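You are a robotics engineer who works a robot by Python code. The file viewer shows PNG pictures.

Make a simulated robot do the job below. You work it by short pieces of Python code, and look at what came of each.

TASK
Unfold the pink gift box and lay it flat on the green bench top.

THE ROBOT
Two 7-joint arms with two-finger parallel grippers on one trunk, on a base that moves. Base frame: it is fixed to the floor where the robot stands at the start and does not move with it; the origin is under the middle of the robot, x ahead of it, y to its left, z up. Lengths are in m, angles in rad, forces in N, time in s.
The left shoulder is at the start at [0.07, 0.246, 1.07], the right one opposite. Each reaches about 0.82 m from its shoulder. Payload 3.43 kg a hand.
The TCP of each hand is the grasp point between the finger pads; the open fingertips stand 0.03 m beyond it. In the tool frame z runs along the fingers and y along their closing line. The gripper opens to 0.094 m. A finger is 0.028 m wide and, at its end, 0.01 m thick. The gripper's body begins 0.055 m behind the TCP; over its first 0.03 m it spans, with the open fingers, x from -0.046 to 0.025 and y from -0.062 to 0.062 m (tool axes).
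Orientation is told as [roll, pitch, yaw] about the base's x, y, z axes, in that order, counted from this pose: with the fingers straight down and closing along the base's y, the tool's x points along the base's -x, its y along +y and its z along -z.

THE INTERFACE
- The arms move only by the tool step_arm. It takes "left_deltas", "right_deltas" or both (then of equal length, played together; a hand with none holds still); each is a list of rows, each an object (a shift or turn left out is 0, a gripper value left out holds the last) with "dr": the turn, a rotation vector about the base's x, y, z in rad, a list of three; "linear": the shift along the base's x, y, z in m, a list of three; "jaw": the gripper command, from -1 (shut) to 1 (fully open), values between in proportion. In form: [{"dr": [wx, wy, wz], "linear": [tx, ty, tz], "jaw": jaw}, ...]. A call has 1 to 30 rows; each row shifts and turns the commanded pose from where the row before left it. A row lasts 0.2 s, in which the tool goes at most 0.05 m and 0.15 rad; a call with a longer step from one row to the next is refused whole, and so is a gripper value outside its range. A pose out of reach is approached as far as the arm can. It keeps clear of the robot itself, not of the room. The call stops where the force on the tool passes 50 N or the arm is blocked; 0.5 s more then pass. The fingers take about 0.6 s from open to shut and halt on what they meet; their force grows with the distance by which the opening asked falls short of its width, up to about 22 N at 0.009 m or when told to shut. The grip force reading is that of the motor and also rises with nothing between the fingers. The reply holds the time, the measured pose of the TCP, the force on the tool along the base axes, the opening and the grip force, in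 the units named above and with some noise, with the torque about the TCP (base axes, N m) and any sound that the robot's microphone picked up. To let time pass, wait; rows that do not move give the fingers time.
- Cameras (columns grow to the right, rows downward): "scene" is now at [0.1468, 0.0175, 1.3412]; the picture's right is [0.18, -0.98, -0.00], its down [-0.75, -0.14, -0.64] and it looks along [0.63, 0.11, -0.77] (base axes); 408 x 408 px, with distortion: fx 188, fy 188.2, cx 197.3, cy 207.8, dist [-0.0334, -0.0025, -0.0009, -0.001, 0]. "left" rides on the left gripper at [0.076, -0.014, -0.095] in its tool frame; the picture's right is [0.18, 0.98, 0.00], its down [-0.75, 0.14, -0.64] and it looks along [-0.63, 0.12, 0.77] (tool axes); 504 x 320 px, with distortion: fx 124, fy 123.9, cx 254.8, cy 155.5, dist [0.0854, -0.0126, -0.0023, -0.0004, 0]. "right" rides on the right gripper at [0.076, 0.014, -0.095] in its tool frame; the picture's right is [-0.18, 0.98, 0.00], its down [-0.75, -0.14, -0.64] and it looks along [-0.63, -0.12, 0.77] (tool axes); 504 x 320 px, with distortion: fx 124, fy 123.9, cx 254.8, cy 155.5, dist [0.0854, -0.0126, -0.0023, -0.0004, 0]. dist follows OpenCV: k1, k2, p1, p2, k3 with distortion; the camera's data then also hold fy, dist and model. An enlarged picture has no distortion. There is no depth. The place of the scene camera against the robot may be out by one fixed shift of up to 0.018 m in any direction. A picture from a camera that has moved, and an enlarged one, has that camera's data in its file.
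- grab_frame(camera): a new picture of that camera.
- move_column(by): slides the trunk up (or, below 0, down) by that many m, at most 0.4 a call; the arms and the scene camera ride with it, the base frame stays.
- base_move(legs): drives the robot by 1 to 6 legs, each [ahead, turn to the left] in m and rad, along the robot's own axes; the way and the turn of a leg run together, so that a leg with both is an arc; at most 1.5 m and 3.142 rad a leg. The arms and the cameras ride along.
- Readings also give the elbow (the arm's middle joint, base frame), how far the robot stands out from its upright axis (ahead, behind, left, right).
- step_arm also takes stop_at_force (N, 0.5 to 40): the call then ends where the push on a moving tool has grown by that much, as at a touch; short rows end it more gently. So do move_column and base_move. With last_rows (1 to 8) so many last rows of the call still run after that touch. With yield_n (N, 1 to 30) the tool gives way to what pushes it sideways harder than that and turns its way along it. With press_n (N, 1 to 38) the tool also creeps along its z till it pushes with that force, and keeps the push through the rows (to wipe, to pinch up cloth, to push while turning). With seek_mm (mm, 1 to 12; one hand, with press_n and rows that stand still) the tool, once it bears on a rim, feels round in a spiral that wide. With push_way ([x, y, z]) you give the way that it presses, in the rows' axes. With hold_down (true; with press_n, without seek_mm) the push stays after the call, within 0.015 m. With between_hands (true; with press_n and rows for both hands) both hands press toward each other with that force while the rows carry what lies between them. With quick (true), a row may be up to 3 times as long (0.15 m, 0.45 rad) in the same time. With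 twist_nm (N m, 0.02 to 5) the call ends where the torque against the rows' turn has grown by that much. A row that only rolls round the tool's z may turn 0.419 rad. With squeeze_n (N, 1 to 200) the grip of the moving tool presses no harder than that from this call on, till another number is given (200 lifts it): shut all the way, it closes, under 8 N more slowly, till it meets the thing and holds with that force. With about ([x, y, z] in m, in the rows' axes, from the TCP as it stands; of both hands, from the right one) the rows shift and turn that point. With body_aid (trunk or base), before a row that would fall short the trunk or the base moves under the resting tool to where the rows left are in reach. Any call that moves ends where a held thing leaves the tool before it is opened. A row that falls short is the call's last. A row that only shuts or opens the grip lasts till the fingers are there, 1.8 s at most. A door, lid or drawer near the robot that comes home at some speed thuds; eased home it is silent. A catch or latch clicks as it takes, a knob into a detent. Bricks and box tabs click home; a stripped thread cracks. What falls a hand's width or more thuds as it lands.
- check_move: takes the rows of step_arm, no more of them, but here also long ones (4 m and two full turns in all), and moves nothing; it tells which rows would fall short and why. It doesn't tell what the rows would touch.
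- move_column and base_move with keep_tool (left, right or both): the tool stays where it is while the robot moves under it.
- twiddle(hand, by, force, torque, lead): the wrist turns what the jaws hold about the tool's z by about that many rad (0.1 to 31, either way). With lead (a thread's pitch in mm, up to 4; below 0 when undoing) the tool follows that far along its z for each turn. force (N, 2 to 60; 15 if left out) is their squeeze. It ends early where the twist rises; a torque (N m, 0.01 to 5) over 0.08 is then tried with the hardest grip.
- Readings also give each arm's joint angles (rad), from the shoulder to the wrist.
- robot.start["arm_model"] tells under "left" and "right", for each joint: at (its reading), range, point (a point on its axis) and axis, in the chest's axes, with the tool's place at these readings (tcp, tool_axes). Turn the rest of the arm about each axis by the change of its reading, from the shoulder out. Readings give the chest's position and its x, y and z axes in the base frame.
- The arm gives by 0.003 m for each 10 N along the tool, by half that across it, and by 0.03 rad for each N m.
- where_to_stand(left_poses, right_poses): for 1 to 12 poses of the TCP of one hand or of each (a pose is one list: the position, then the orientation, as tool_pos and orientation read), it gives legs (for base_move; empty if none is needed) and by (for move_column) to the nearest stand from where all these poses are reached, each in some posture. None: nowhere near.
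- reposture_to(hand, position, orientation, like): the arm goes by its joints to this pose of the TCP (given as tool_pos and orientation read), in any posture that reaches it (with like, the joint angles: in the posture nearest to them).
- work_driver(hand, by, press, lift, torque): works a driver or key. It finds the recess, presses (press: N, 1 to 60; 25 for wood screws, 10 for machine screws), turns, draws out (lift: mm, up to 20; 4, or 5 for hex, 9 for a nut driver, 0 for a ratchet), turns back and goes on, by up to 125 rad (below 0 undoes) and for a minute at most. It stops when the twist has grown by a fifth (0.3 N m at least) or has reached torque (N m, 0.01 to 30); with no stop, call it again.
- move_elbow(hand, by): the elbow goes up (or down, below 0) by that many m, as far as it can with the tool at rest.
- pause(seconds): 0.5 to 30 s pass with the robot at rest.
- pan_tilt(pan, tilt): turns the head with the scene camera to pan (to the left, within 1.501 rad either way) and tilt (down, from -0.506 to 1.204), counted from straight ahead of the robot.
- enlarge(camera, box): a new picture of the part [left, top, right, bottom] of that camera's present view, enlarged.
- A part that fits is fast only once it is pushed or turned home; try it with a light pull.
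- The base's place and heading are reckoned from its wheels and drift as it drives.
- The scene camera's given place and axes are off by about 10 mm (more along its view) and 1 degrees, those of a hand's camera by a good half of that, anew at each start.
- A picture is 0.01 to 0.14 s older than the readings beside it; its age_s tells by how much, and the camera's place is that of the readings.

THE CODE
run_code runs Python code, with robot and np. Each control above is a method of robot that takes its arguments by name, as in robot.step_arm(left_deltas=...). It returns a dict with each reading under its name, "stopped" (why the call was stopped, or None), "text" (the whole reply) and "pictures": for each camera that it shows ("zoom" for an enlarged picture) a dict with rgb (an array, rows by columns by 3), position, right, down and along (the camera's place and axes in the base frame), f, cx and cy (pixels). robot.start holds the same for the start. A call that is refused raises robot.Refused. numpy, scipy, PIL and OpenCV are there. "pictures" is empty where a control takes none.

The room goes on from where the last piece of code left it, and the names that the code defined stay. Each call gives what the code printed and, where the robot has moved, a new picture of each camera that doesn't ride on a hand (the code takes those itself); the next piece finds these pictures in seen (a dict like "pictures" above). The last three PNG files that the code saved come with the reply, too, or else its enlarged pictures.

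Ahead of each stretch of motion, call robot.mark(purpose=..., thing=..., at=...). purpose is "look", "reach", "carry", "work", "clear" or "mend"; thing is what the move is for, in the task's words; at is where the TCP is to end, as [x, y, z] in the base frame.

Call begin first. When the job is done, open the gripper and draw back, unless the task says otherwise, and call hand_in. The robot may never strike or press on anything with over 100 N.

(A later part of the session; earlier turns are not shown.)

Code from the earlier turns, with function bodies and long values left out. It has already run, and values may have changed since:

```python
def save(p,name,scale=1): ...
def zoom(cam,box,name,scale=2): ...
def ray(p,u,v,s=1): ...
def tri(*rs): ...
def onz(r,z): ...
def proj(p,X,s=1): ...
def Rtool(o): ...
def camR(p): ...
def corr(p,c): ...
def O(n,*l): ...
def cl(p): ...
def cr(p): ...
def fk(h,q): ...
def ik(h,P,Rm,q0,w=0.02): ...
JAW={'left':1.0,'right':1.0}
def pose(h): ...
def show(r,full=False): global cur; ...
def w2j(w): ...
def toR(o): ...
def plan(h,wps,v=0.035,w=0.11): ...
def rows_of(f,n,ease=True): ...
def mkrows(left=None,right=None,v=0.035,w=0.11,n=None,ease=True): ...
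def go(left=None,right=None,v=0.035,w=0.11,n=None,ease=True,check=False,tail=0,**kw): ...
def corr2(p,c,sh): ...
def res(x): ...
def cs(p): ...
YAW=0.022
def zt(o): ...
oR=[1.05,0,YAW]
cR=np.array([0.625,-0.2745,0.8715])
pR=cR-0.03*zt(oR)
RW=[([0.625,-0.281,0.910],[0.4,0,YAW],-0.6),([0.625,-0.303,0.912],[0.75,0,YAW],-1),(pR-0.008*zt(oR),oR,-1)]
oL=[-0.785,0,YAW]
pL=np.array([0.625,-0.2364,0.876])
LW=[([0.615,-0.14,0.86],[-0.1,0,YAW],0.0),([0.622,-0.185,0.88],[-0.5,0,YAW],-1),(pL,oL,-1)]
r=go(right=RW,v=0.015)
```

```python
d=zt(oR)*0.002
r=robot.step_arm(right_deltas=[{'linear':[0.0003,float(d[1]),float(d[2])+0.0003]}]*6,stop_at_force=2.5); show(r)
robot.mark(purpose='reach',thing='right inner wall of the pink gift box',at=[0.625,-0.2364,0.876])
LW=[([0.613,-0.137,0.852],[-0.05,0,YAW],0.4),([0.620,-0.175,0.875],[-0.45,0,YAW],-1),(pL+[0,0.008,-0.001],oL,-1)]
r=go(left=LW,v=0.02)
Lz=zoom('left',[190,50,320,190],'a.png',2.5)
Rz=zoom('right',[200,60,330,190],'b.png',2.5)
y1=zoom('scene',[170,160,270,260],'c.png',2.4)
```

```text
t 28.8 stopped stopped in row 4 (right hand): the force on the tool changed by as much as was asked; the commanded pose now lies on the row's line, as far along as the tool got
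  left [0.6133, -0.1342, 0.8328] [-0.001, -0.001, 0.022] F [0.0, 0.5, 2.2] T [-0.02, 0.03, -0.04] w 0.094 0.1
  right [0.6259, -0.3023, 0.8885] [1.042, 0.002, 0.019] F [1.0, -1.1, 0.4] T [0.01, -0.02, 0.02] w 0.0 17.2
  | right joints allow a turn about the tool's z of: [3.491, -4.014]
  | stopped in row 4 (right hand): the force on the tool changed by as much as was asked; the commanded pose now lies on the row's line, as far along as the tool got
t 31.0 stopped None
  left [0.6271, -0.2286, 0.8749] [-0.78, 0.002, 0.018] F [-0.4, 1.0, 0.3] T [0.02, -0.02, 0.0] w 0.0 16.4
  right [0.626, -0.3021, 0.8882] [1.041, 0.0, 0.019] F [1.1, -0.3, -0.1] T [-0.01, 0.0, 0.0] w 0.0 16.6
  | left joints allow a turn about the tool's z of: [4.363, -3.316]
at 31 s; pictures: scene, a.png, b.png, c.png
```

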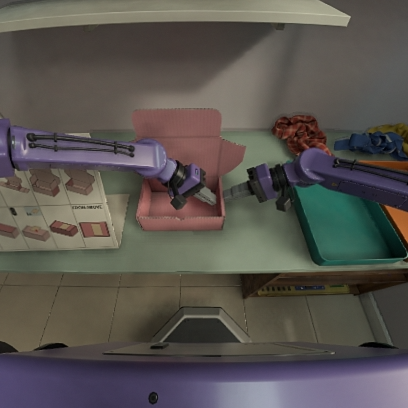

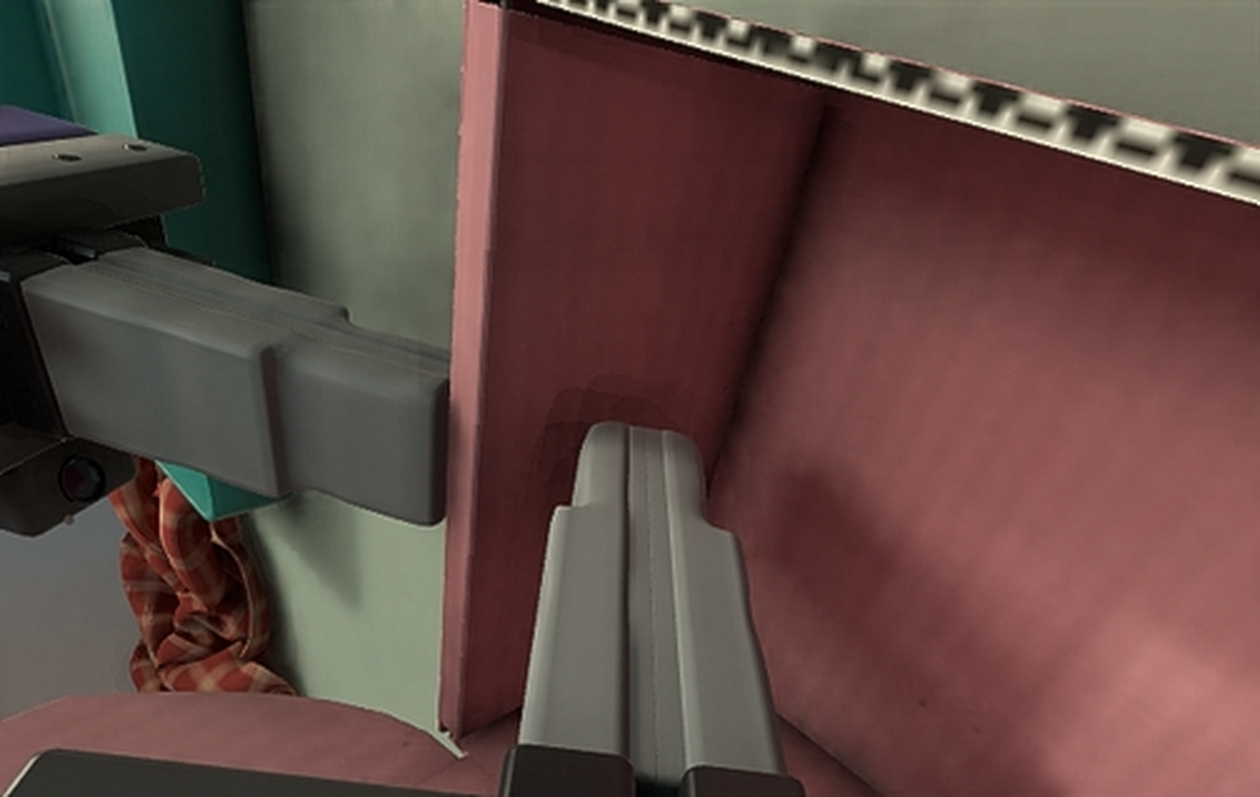

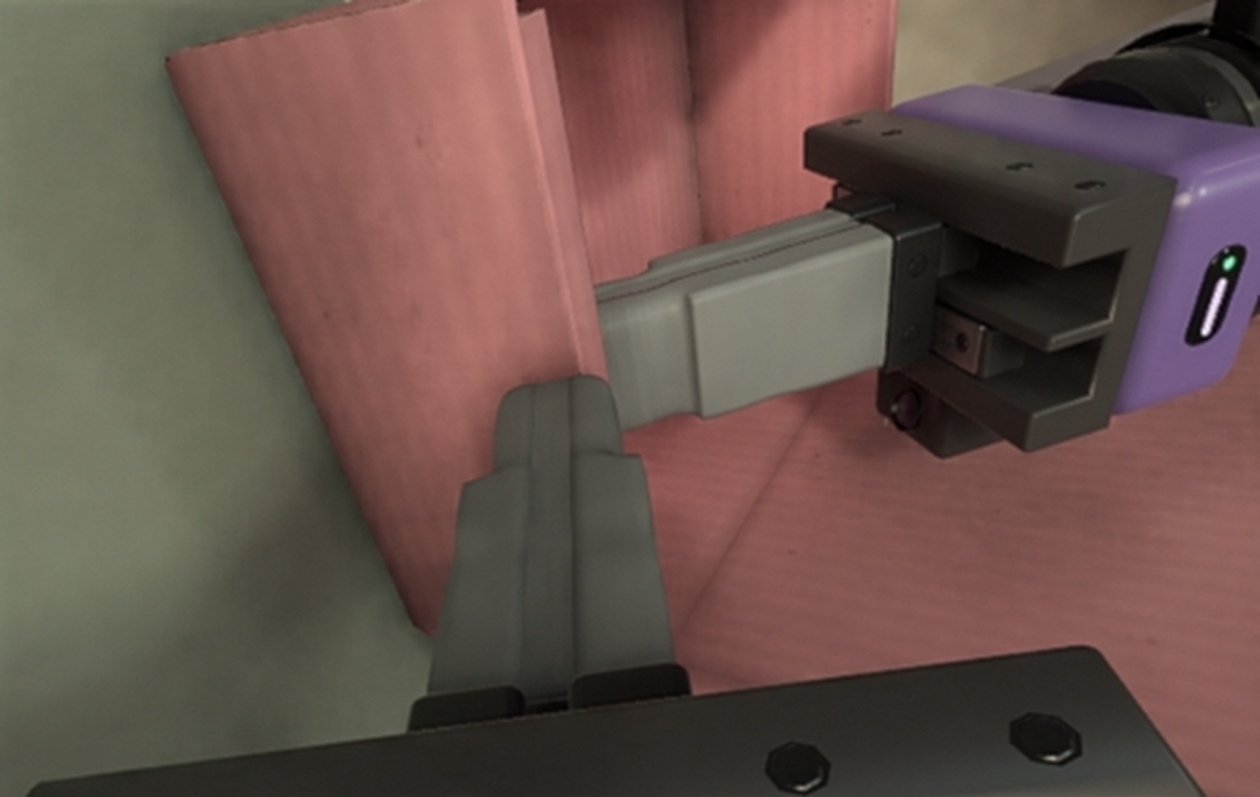

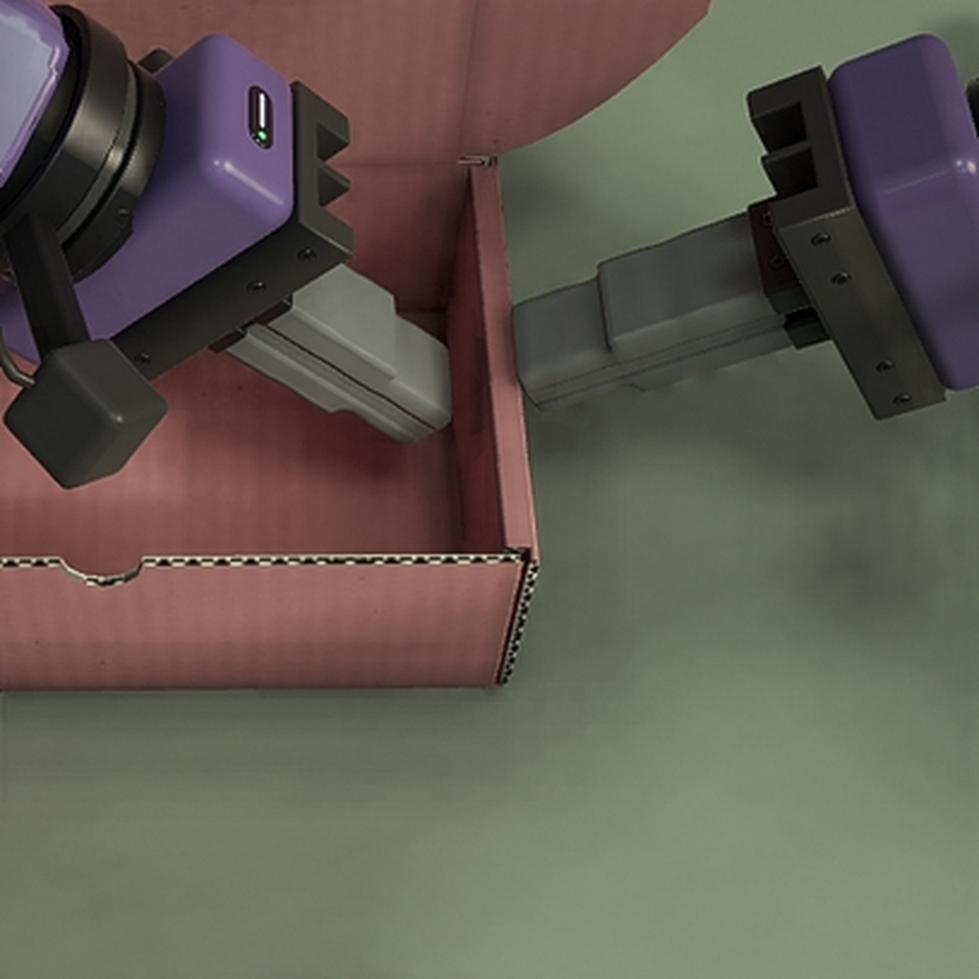

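```python
def st2(l=None,r=None,n=3,tail=2,**kw):
    a={}
    if l is not None: a['left_deltas']=[{'linear':[float(x)/n for x in l]} for _ in range(n)]+[{} for _ in range(tail)]
    if r is not None: a['right_deltas']=[{'linear':[float(x)/n for x in r]} for _ in range(n)]+[{} for _ in range(tail)]
    q=robot.step_arm(**a,**kw); show(q); return q
robot.mark(purpose='work',thing='right inner wall of the pink gift box',at=[0.626,-0.239,0.880])
q=robot.step_arm(left_deltas=[{'linear':[0,-0.004,0]},{'linear':[0,-0.004,0]},{'linear':[0,-0.003,0]},{'linear':[0,-0.002,0]},{'linear':[0,-0.002,0.001]},{'linear':[0,-0.002,0.001]},{},{}],
                 right_deltas=[{},{},{},{'linear':[0,0.002,-0.0015]},{'linear':[0,0.002,-0.0015]},{'linear':[0,0.002,-0.0015]},{},{}]); show(q)
def look3():
    global Lz,Rz,y1
    Lz=zoom('left',[190,50,320,190],'a.png',2.5)
    Rz=zoom('right',[200,50,330,180],'b.png',2.5)
    y1=zoom('scene',[180,165,255,240],'c.png',2.4)
look3()
```

```text
t 32.7 stopped None
  left [0.6264, -0.2399, 0.8741] [-0.769, 0.001, 0.023] F [1.5, 18.9, -4.6] T [0.42, -0.02, 0.02] w 0.0 16.0
  right [0.6278, -0.3027, 0.887] [1.045, 0.001, 0.019] F [-3.7, -18.1, 8.5] T [0.05, 0.07, 0.16] w 0.0 16.9
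  | left joints allow a turn about the tool's z of: [4.363, -3.316]
  | right joints allow a turn about the tool's z of: [3.491, -4.014]
at 33 s; pictures: scene, a.png, b.png, c.png
```

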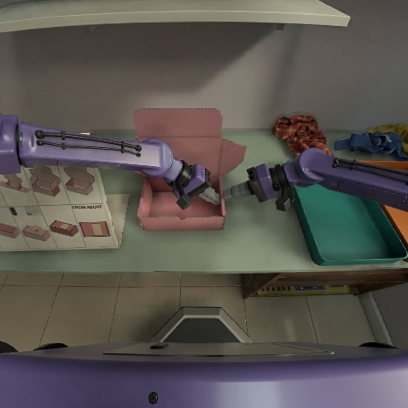

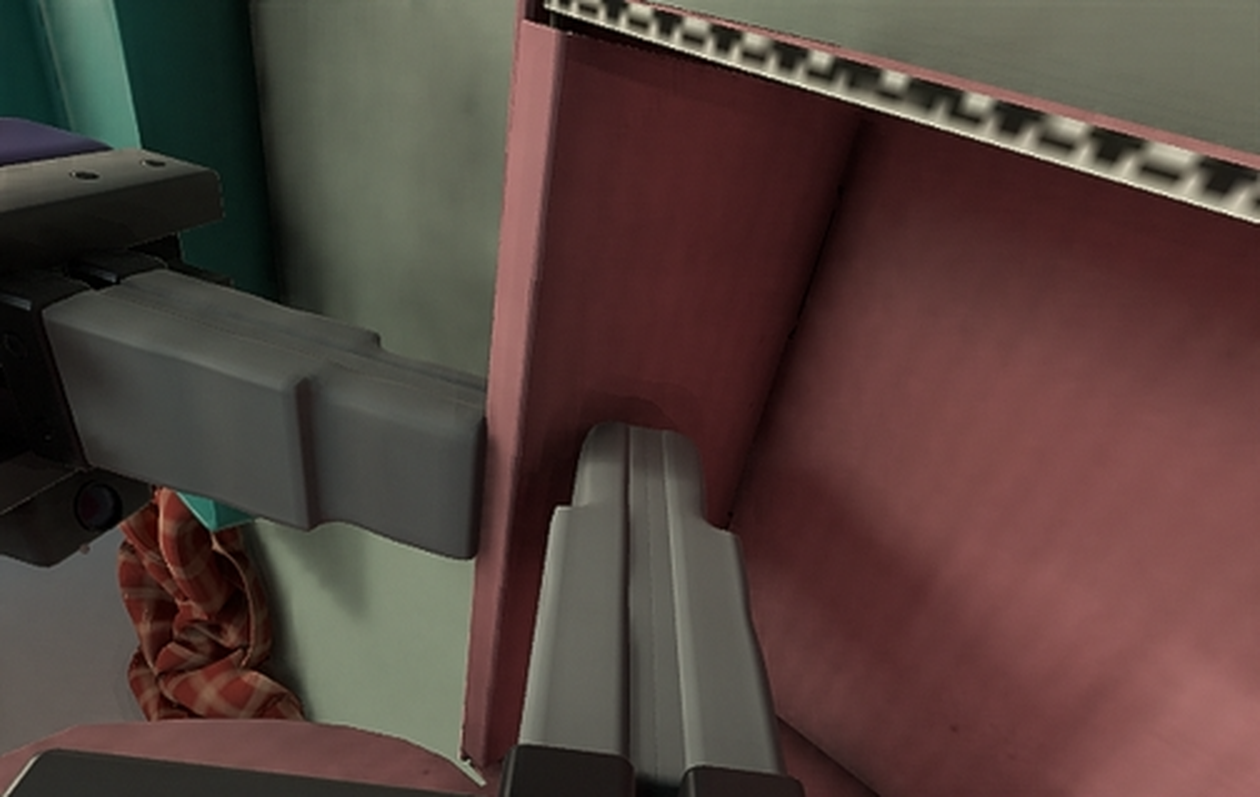

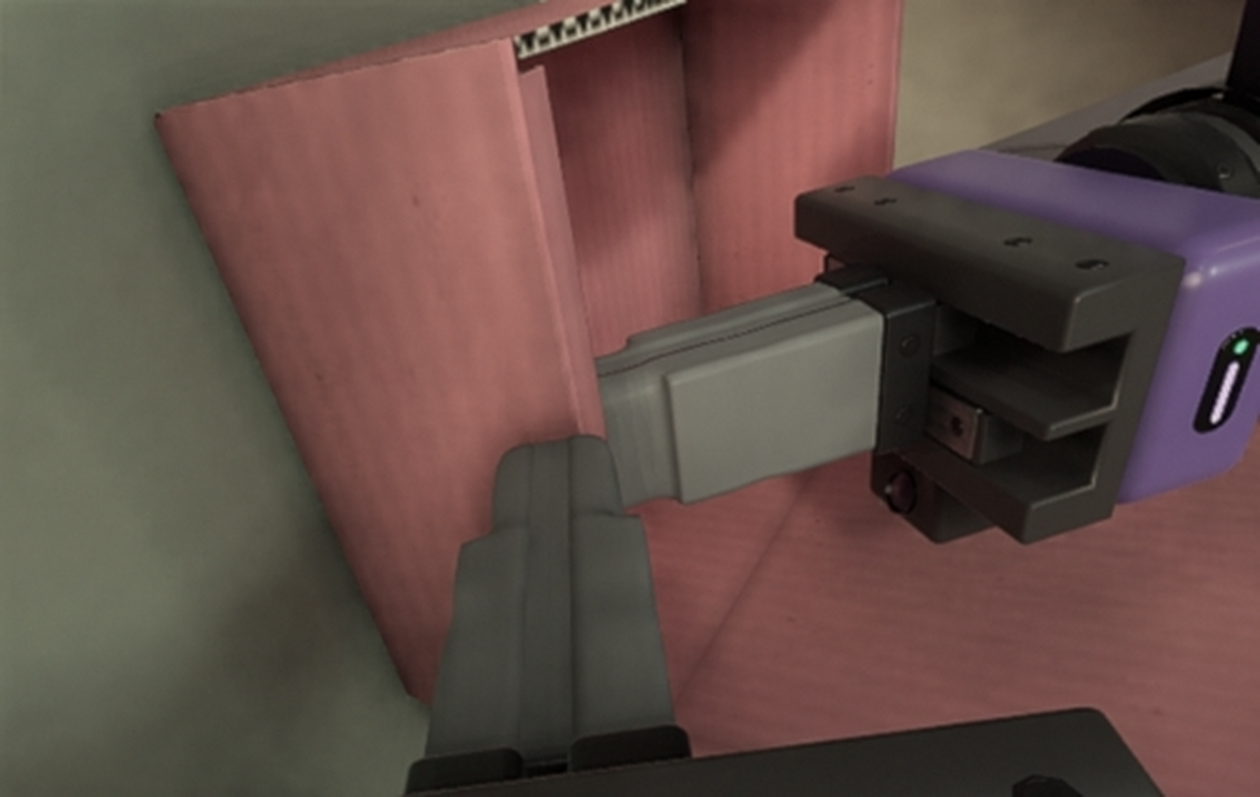

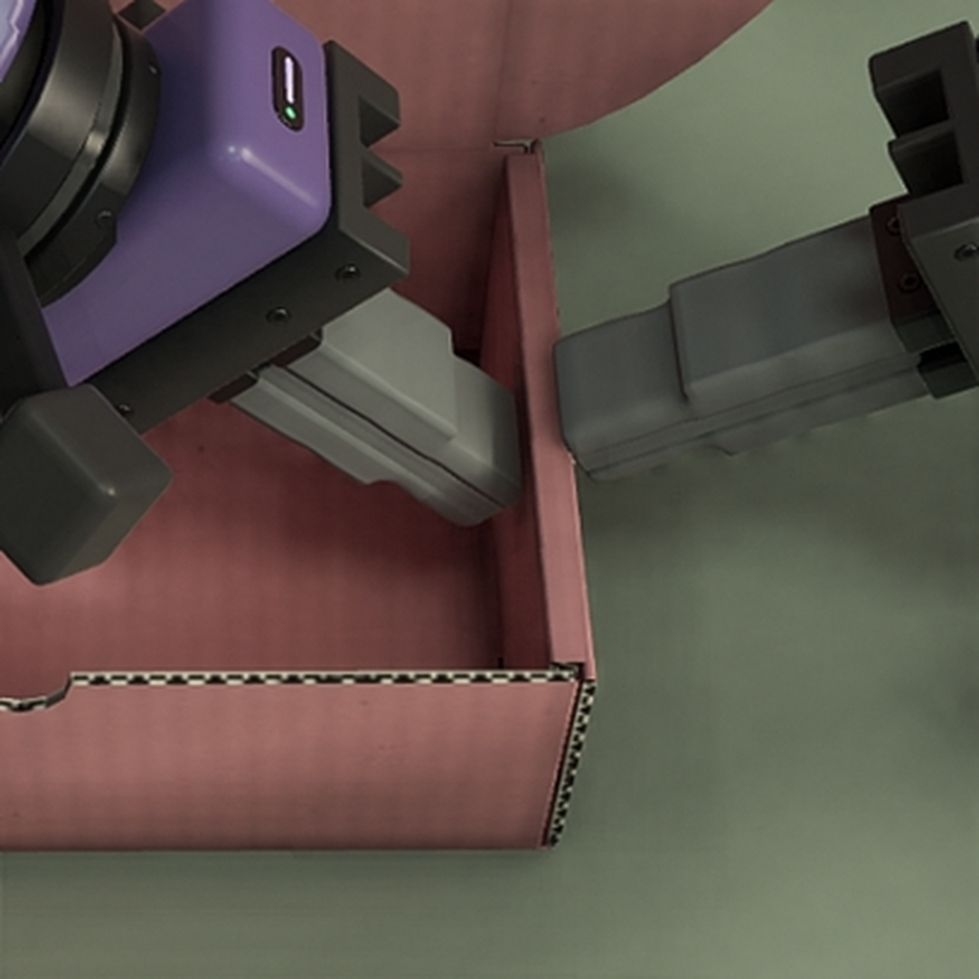

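```python
q=st2([0,-0.0035,0.005],[-0.001,0.0035,-0.004],n=4)
look3()
```

```text
t 34.0 stopped None
  left [0.6269, -0.241, 0.8749] [-0.756, 0.0, 0.021] F [3.9, 24.7, -13.0] T [0.76, -0.02, 0.07] w 0.0 16.4
  right [0.6281, -0.3025, 0.8867] [1.05, 0.001, 0.019] F [-3.5, -24.3, 18.9] T [0.24, 0.15, 0.2] w 0.0 17.4
  | left joints allow a turn about the tool's z of: [4.363, -3.316]
  | right joints allow a turn about the tool's z of: [3.491, -4.014]
at 34 s; pictures: scene, a.png, b.png, c.png
```

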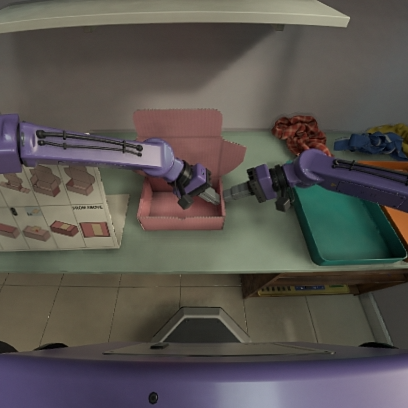

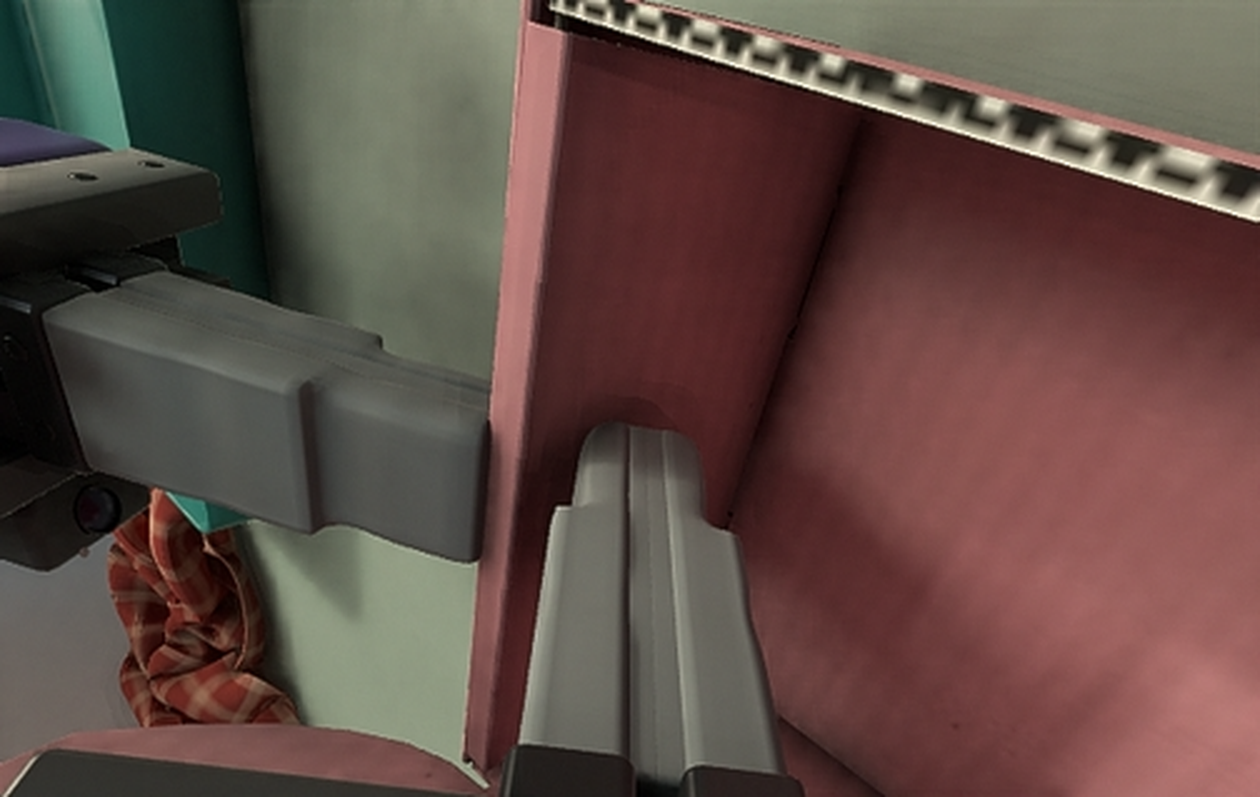

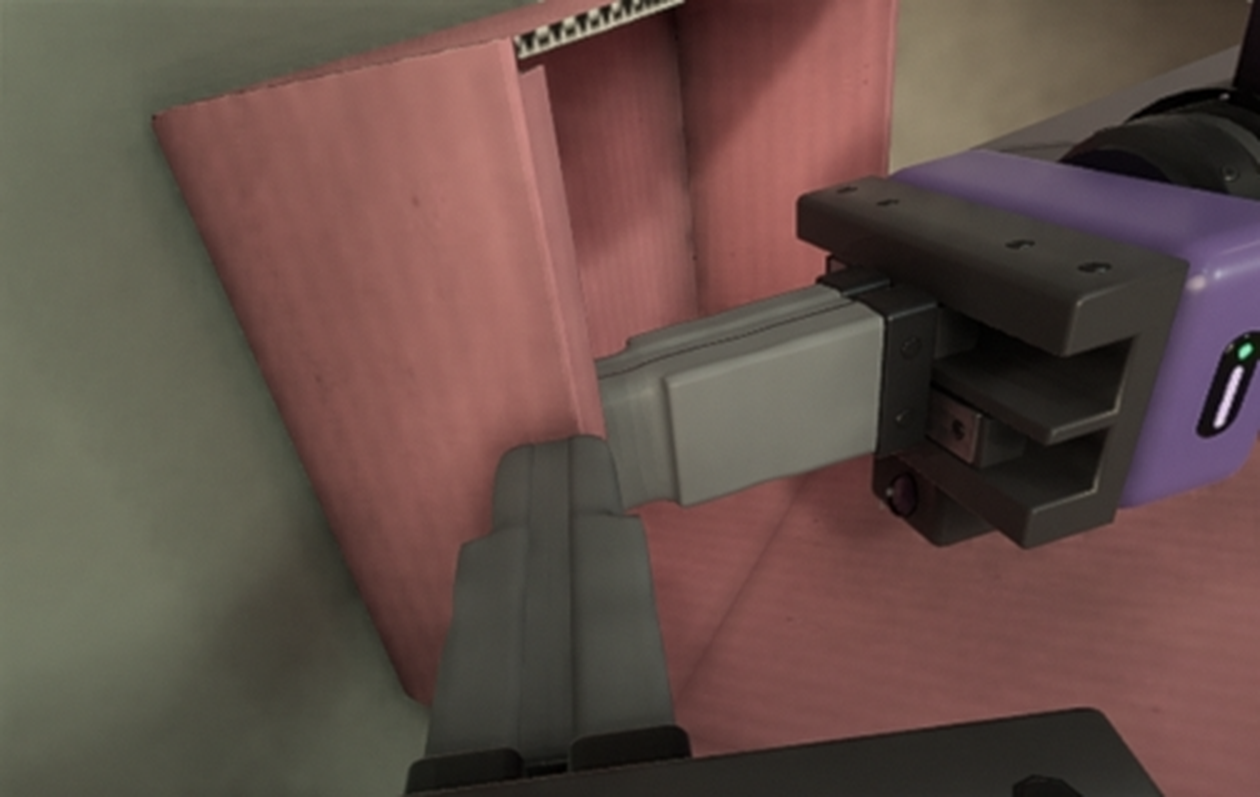

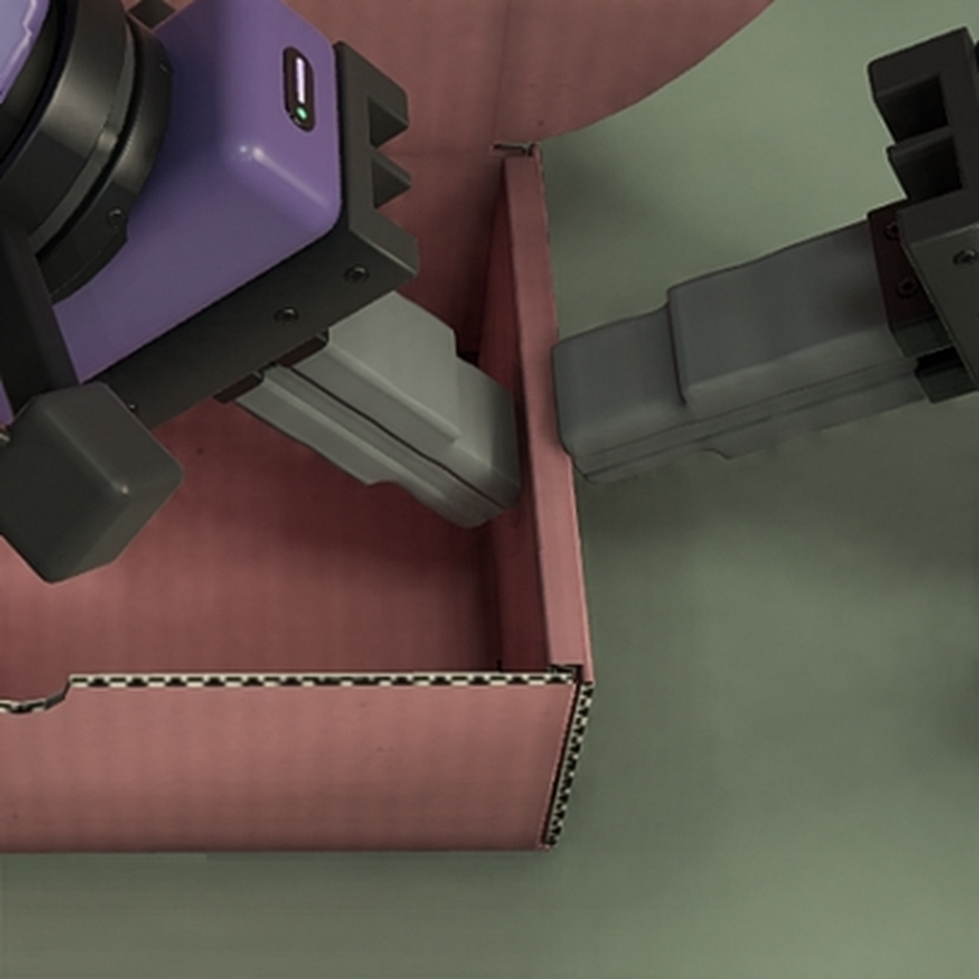

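```python
q=st2([0,-0.005,0.005],[-0.001,0.004,-0.003],n=4)
look3()
```

```text
t 35.3 stopped None
  left [0.6254, -0.2421, 0.8775] [-0.743, 0.003, 0.024] F [2.8, 34.5, -17.8] T [1.03, -0.05, 0.07] w 0.0 16.7
  right [0.6281, -0.3026, 0.8865] [1.055, 0.0, 0.018] F [-3.7, -36.0, 26.2] T [0.26, 0.22, 0.19] w 0.0 17.6
  | left joints allow a turn about the tool's z of: [4.363, -3.316]
  | right joints allow a turn about the tool's z of: [3.491, -4.014]
at 36 s; pictures: scene, a.png, b.png, c.png
```

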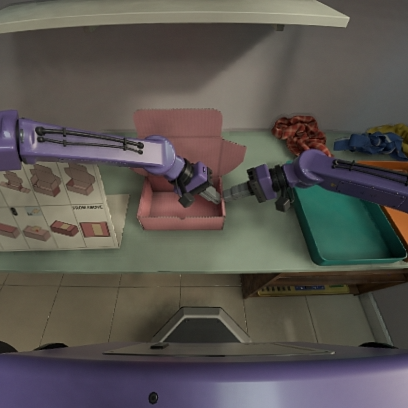

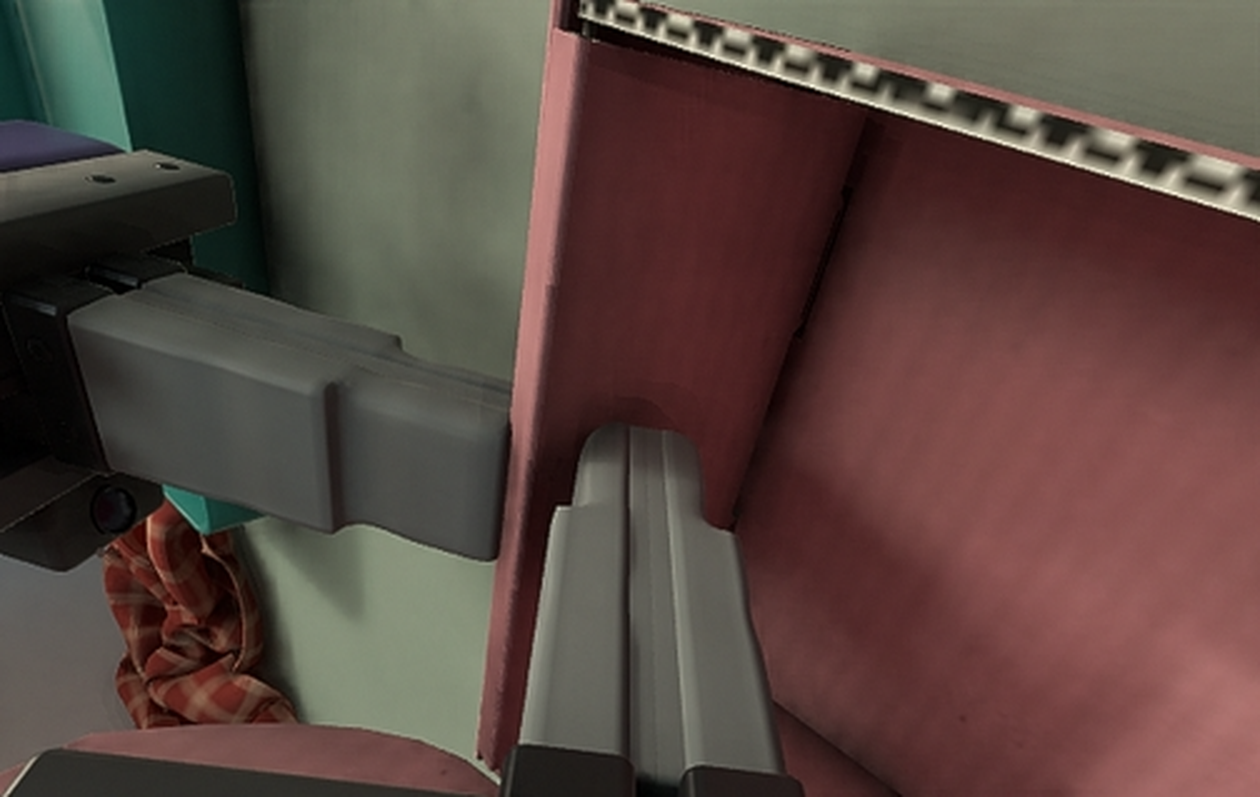

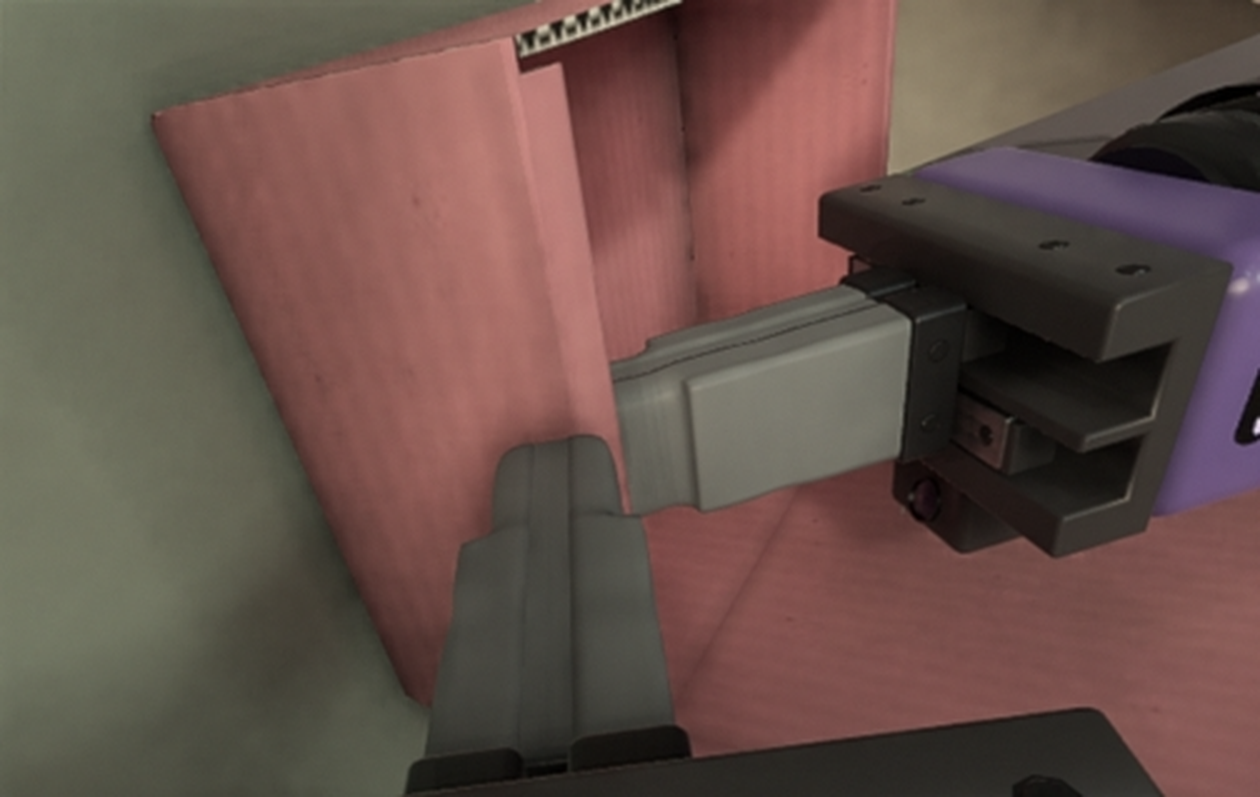

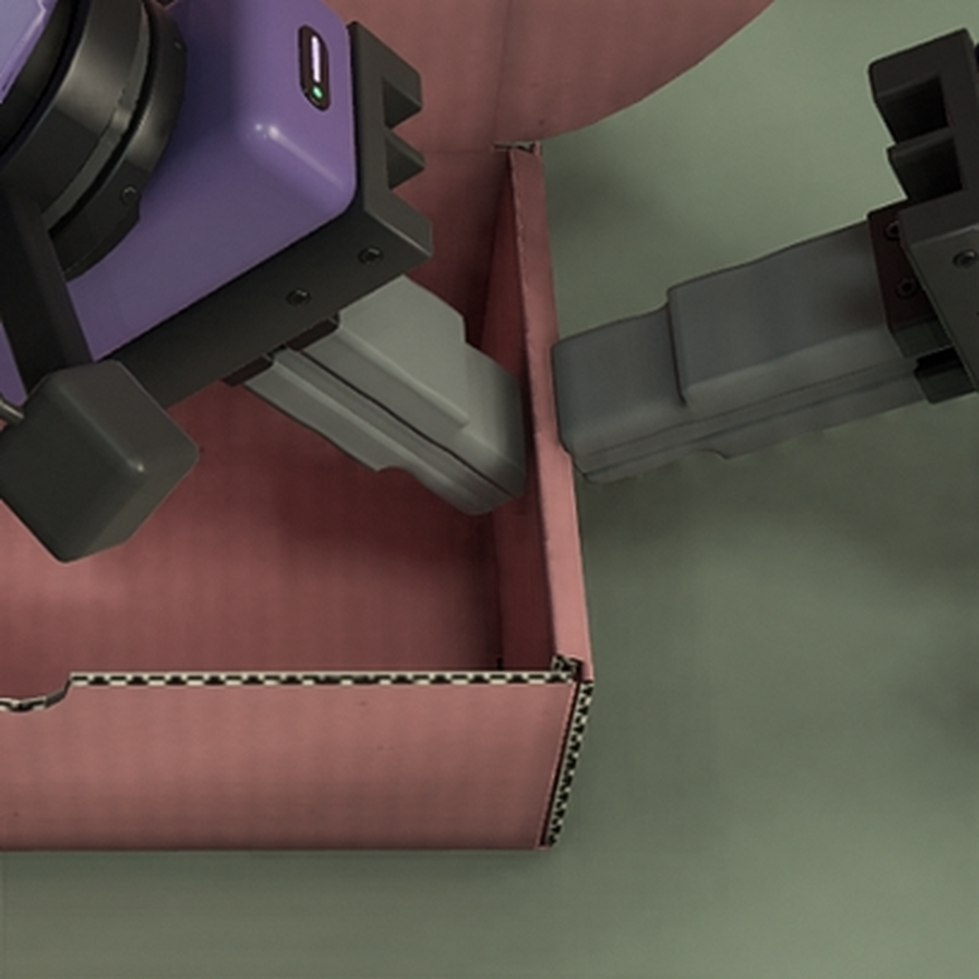

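```python
a=zoom('left',[245,60,329,150],'a.png',2.5)
b=zoom('left',[200,30,284,83],'b.png',2.5)
c=zoom('scene',[205,200,240,235],'c.png',2.4)
```

```text
at 36 s; pictures: a.png, b.png, c.png
```

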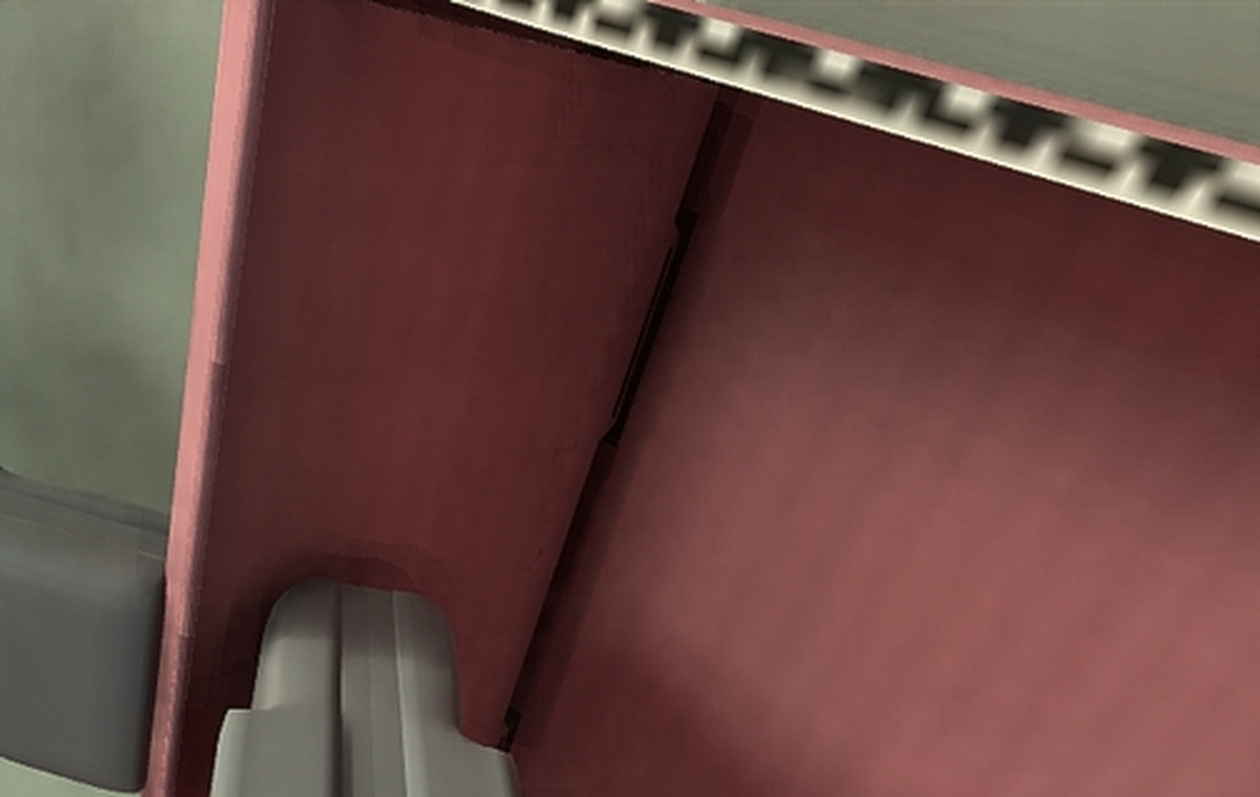

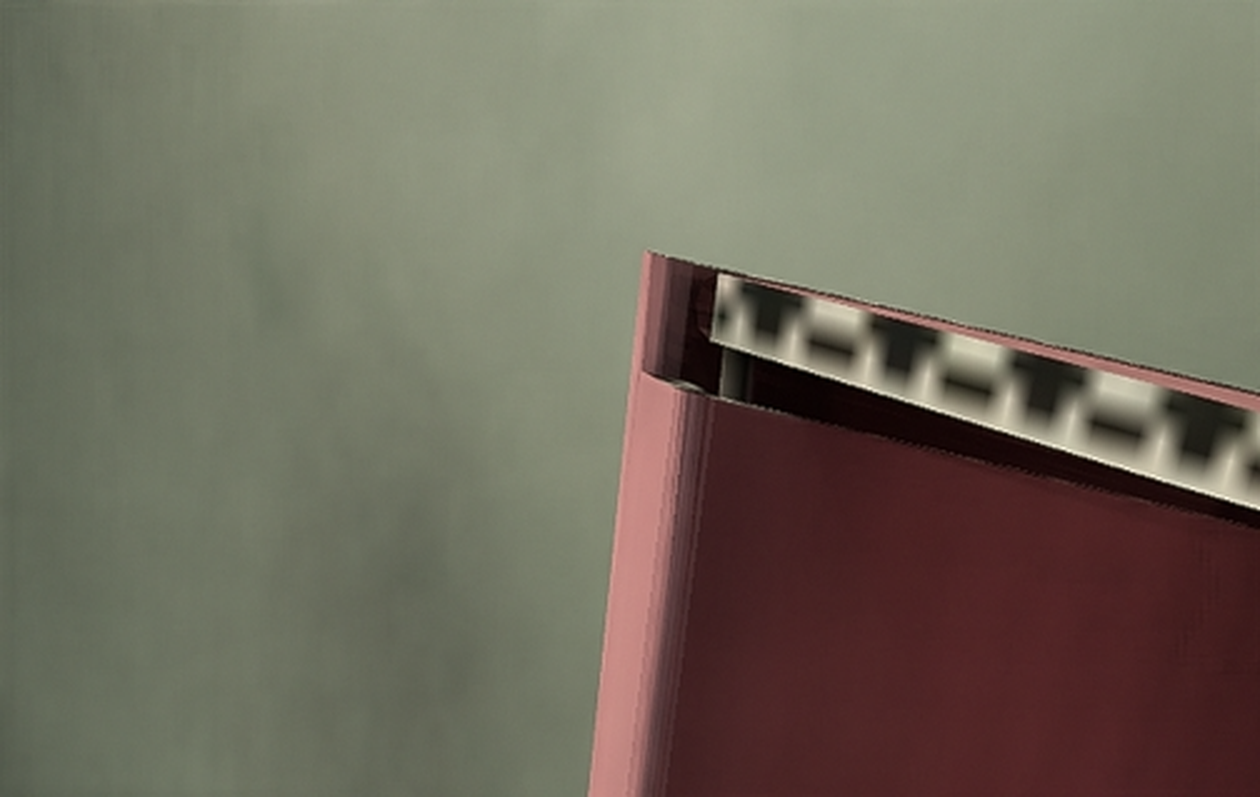

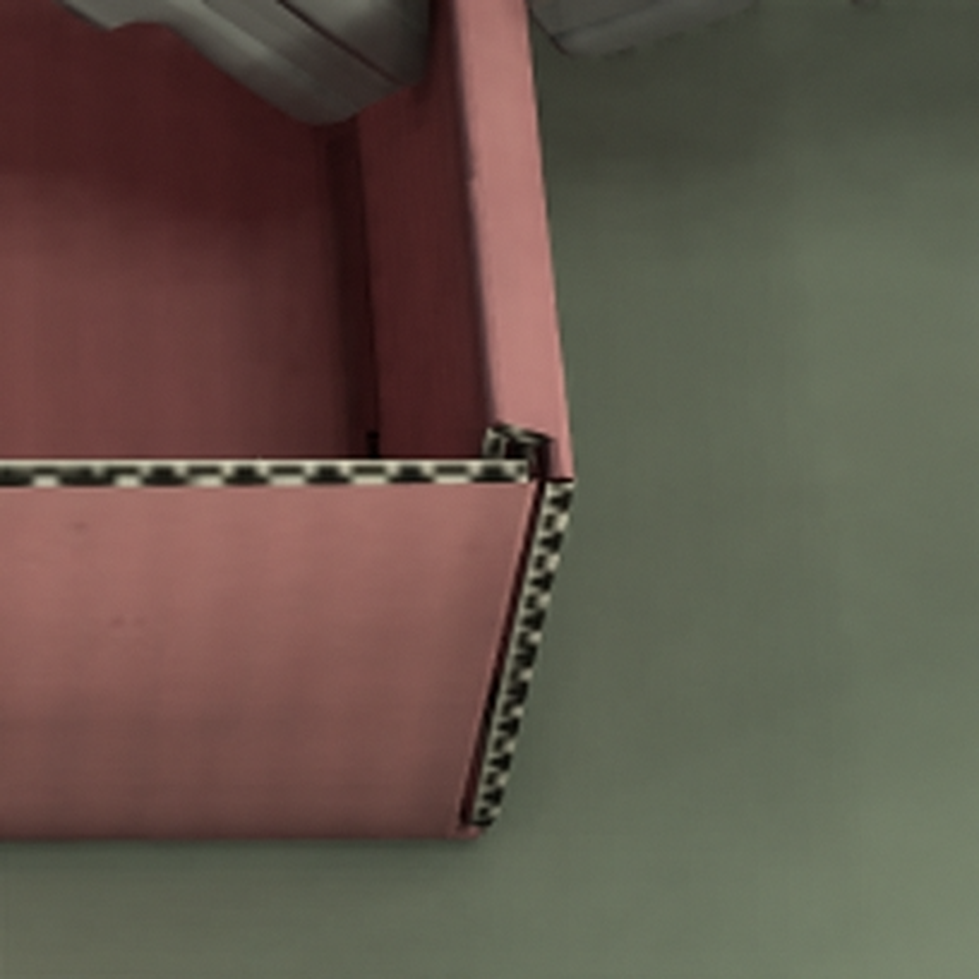

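```python
q=st2([0,0.0,0.003],[0,-0.0015,0.0005],n=3)
a=zoom('left',[225,50,329,160],'a.png',2.5)
Rz=zoom('right',[200,50,330,180],'b.png',2.5)
c=zoom('scene',[195,190,245,240],'c.png',2.4)
```

```text
t 36.7 stopped None
  left [0.6272, -0.2441, 0.8806] [-0.735, 0.003, 0.02] F [3.5, 34.3, -24.3] T [1.16, -0.15, 0.08] w 0.0 16.0
  right [0.628, -0.302, 0.886] [1.055, 0.0, 0.018] F [-5.1, -34.2, 27.1] T [0.31, 0.2, 0.26] w 0.0 17.0
  | left joints allow a turn about the tool's z of: [4.363, -3.316]
  | right joints allow a turn about the tool's z of: [3.491, -4.014]
at 37 s; pictures: scene, a.png, b.png, c.png
```

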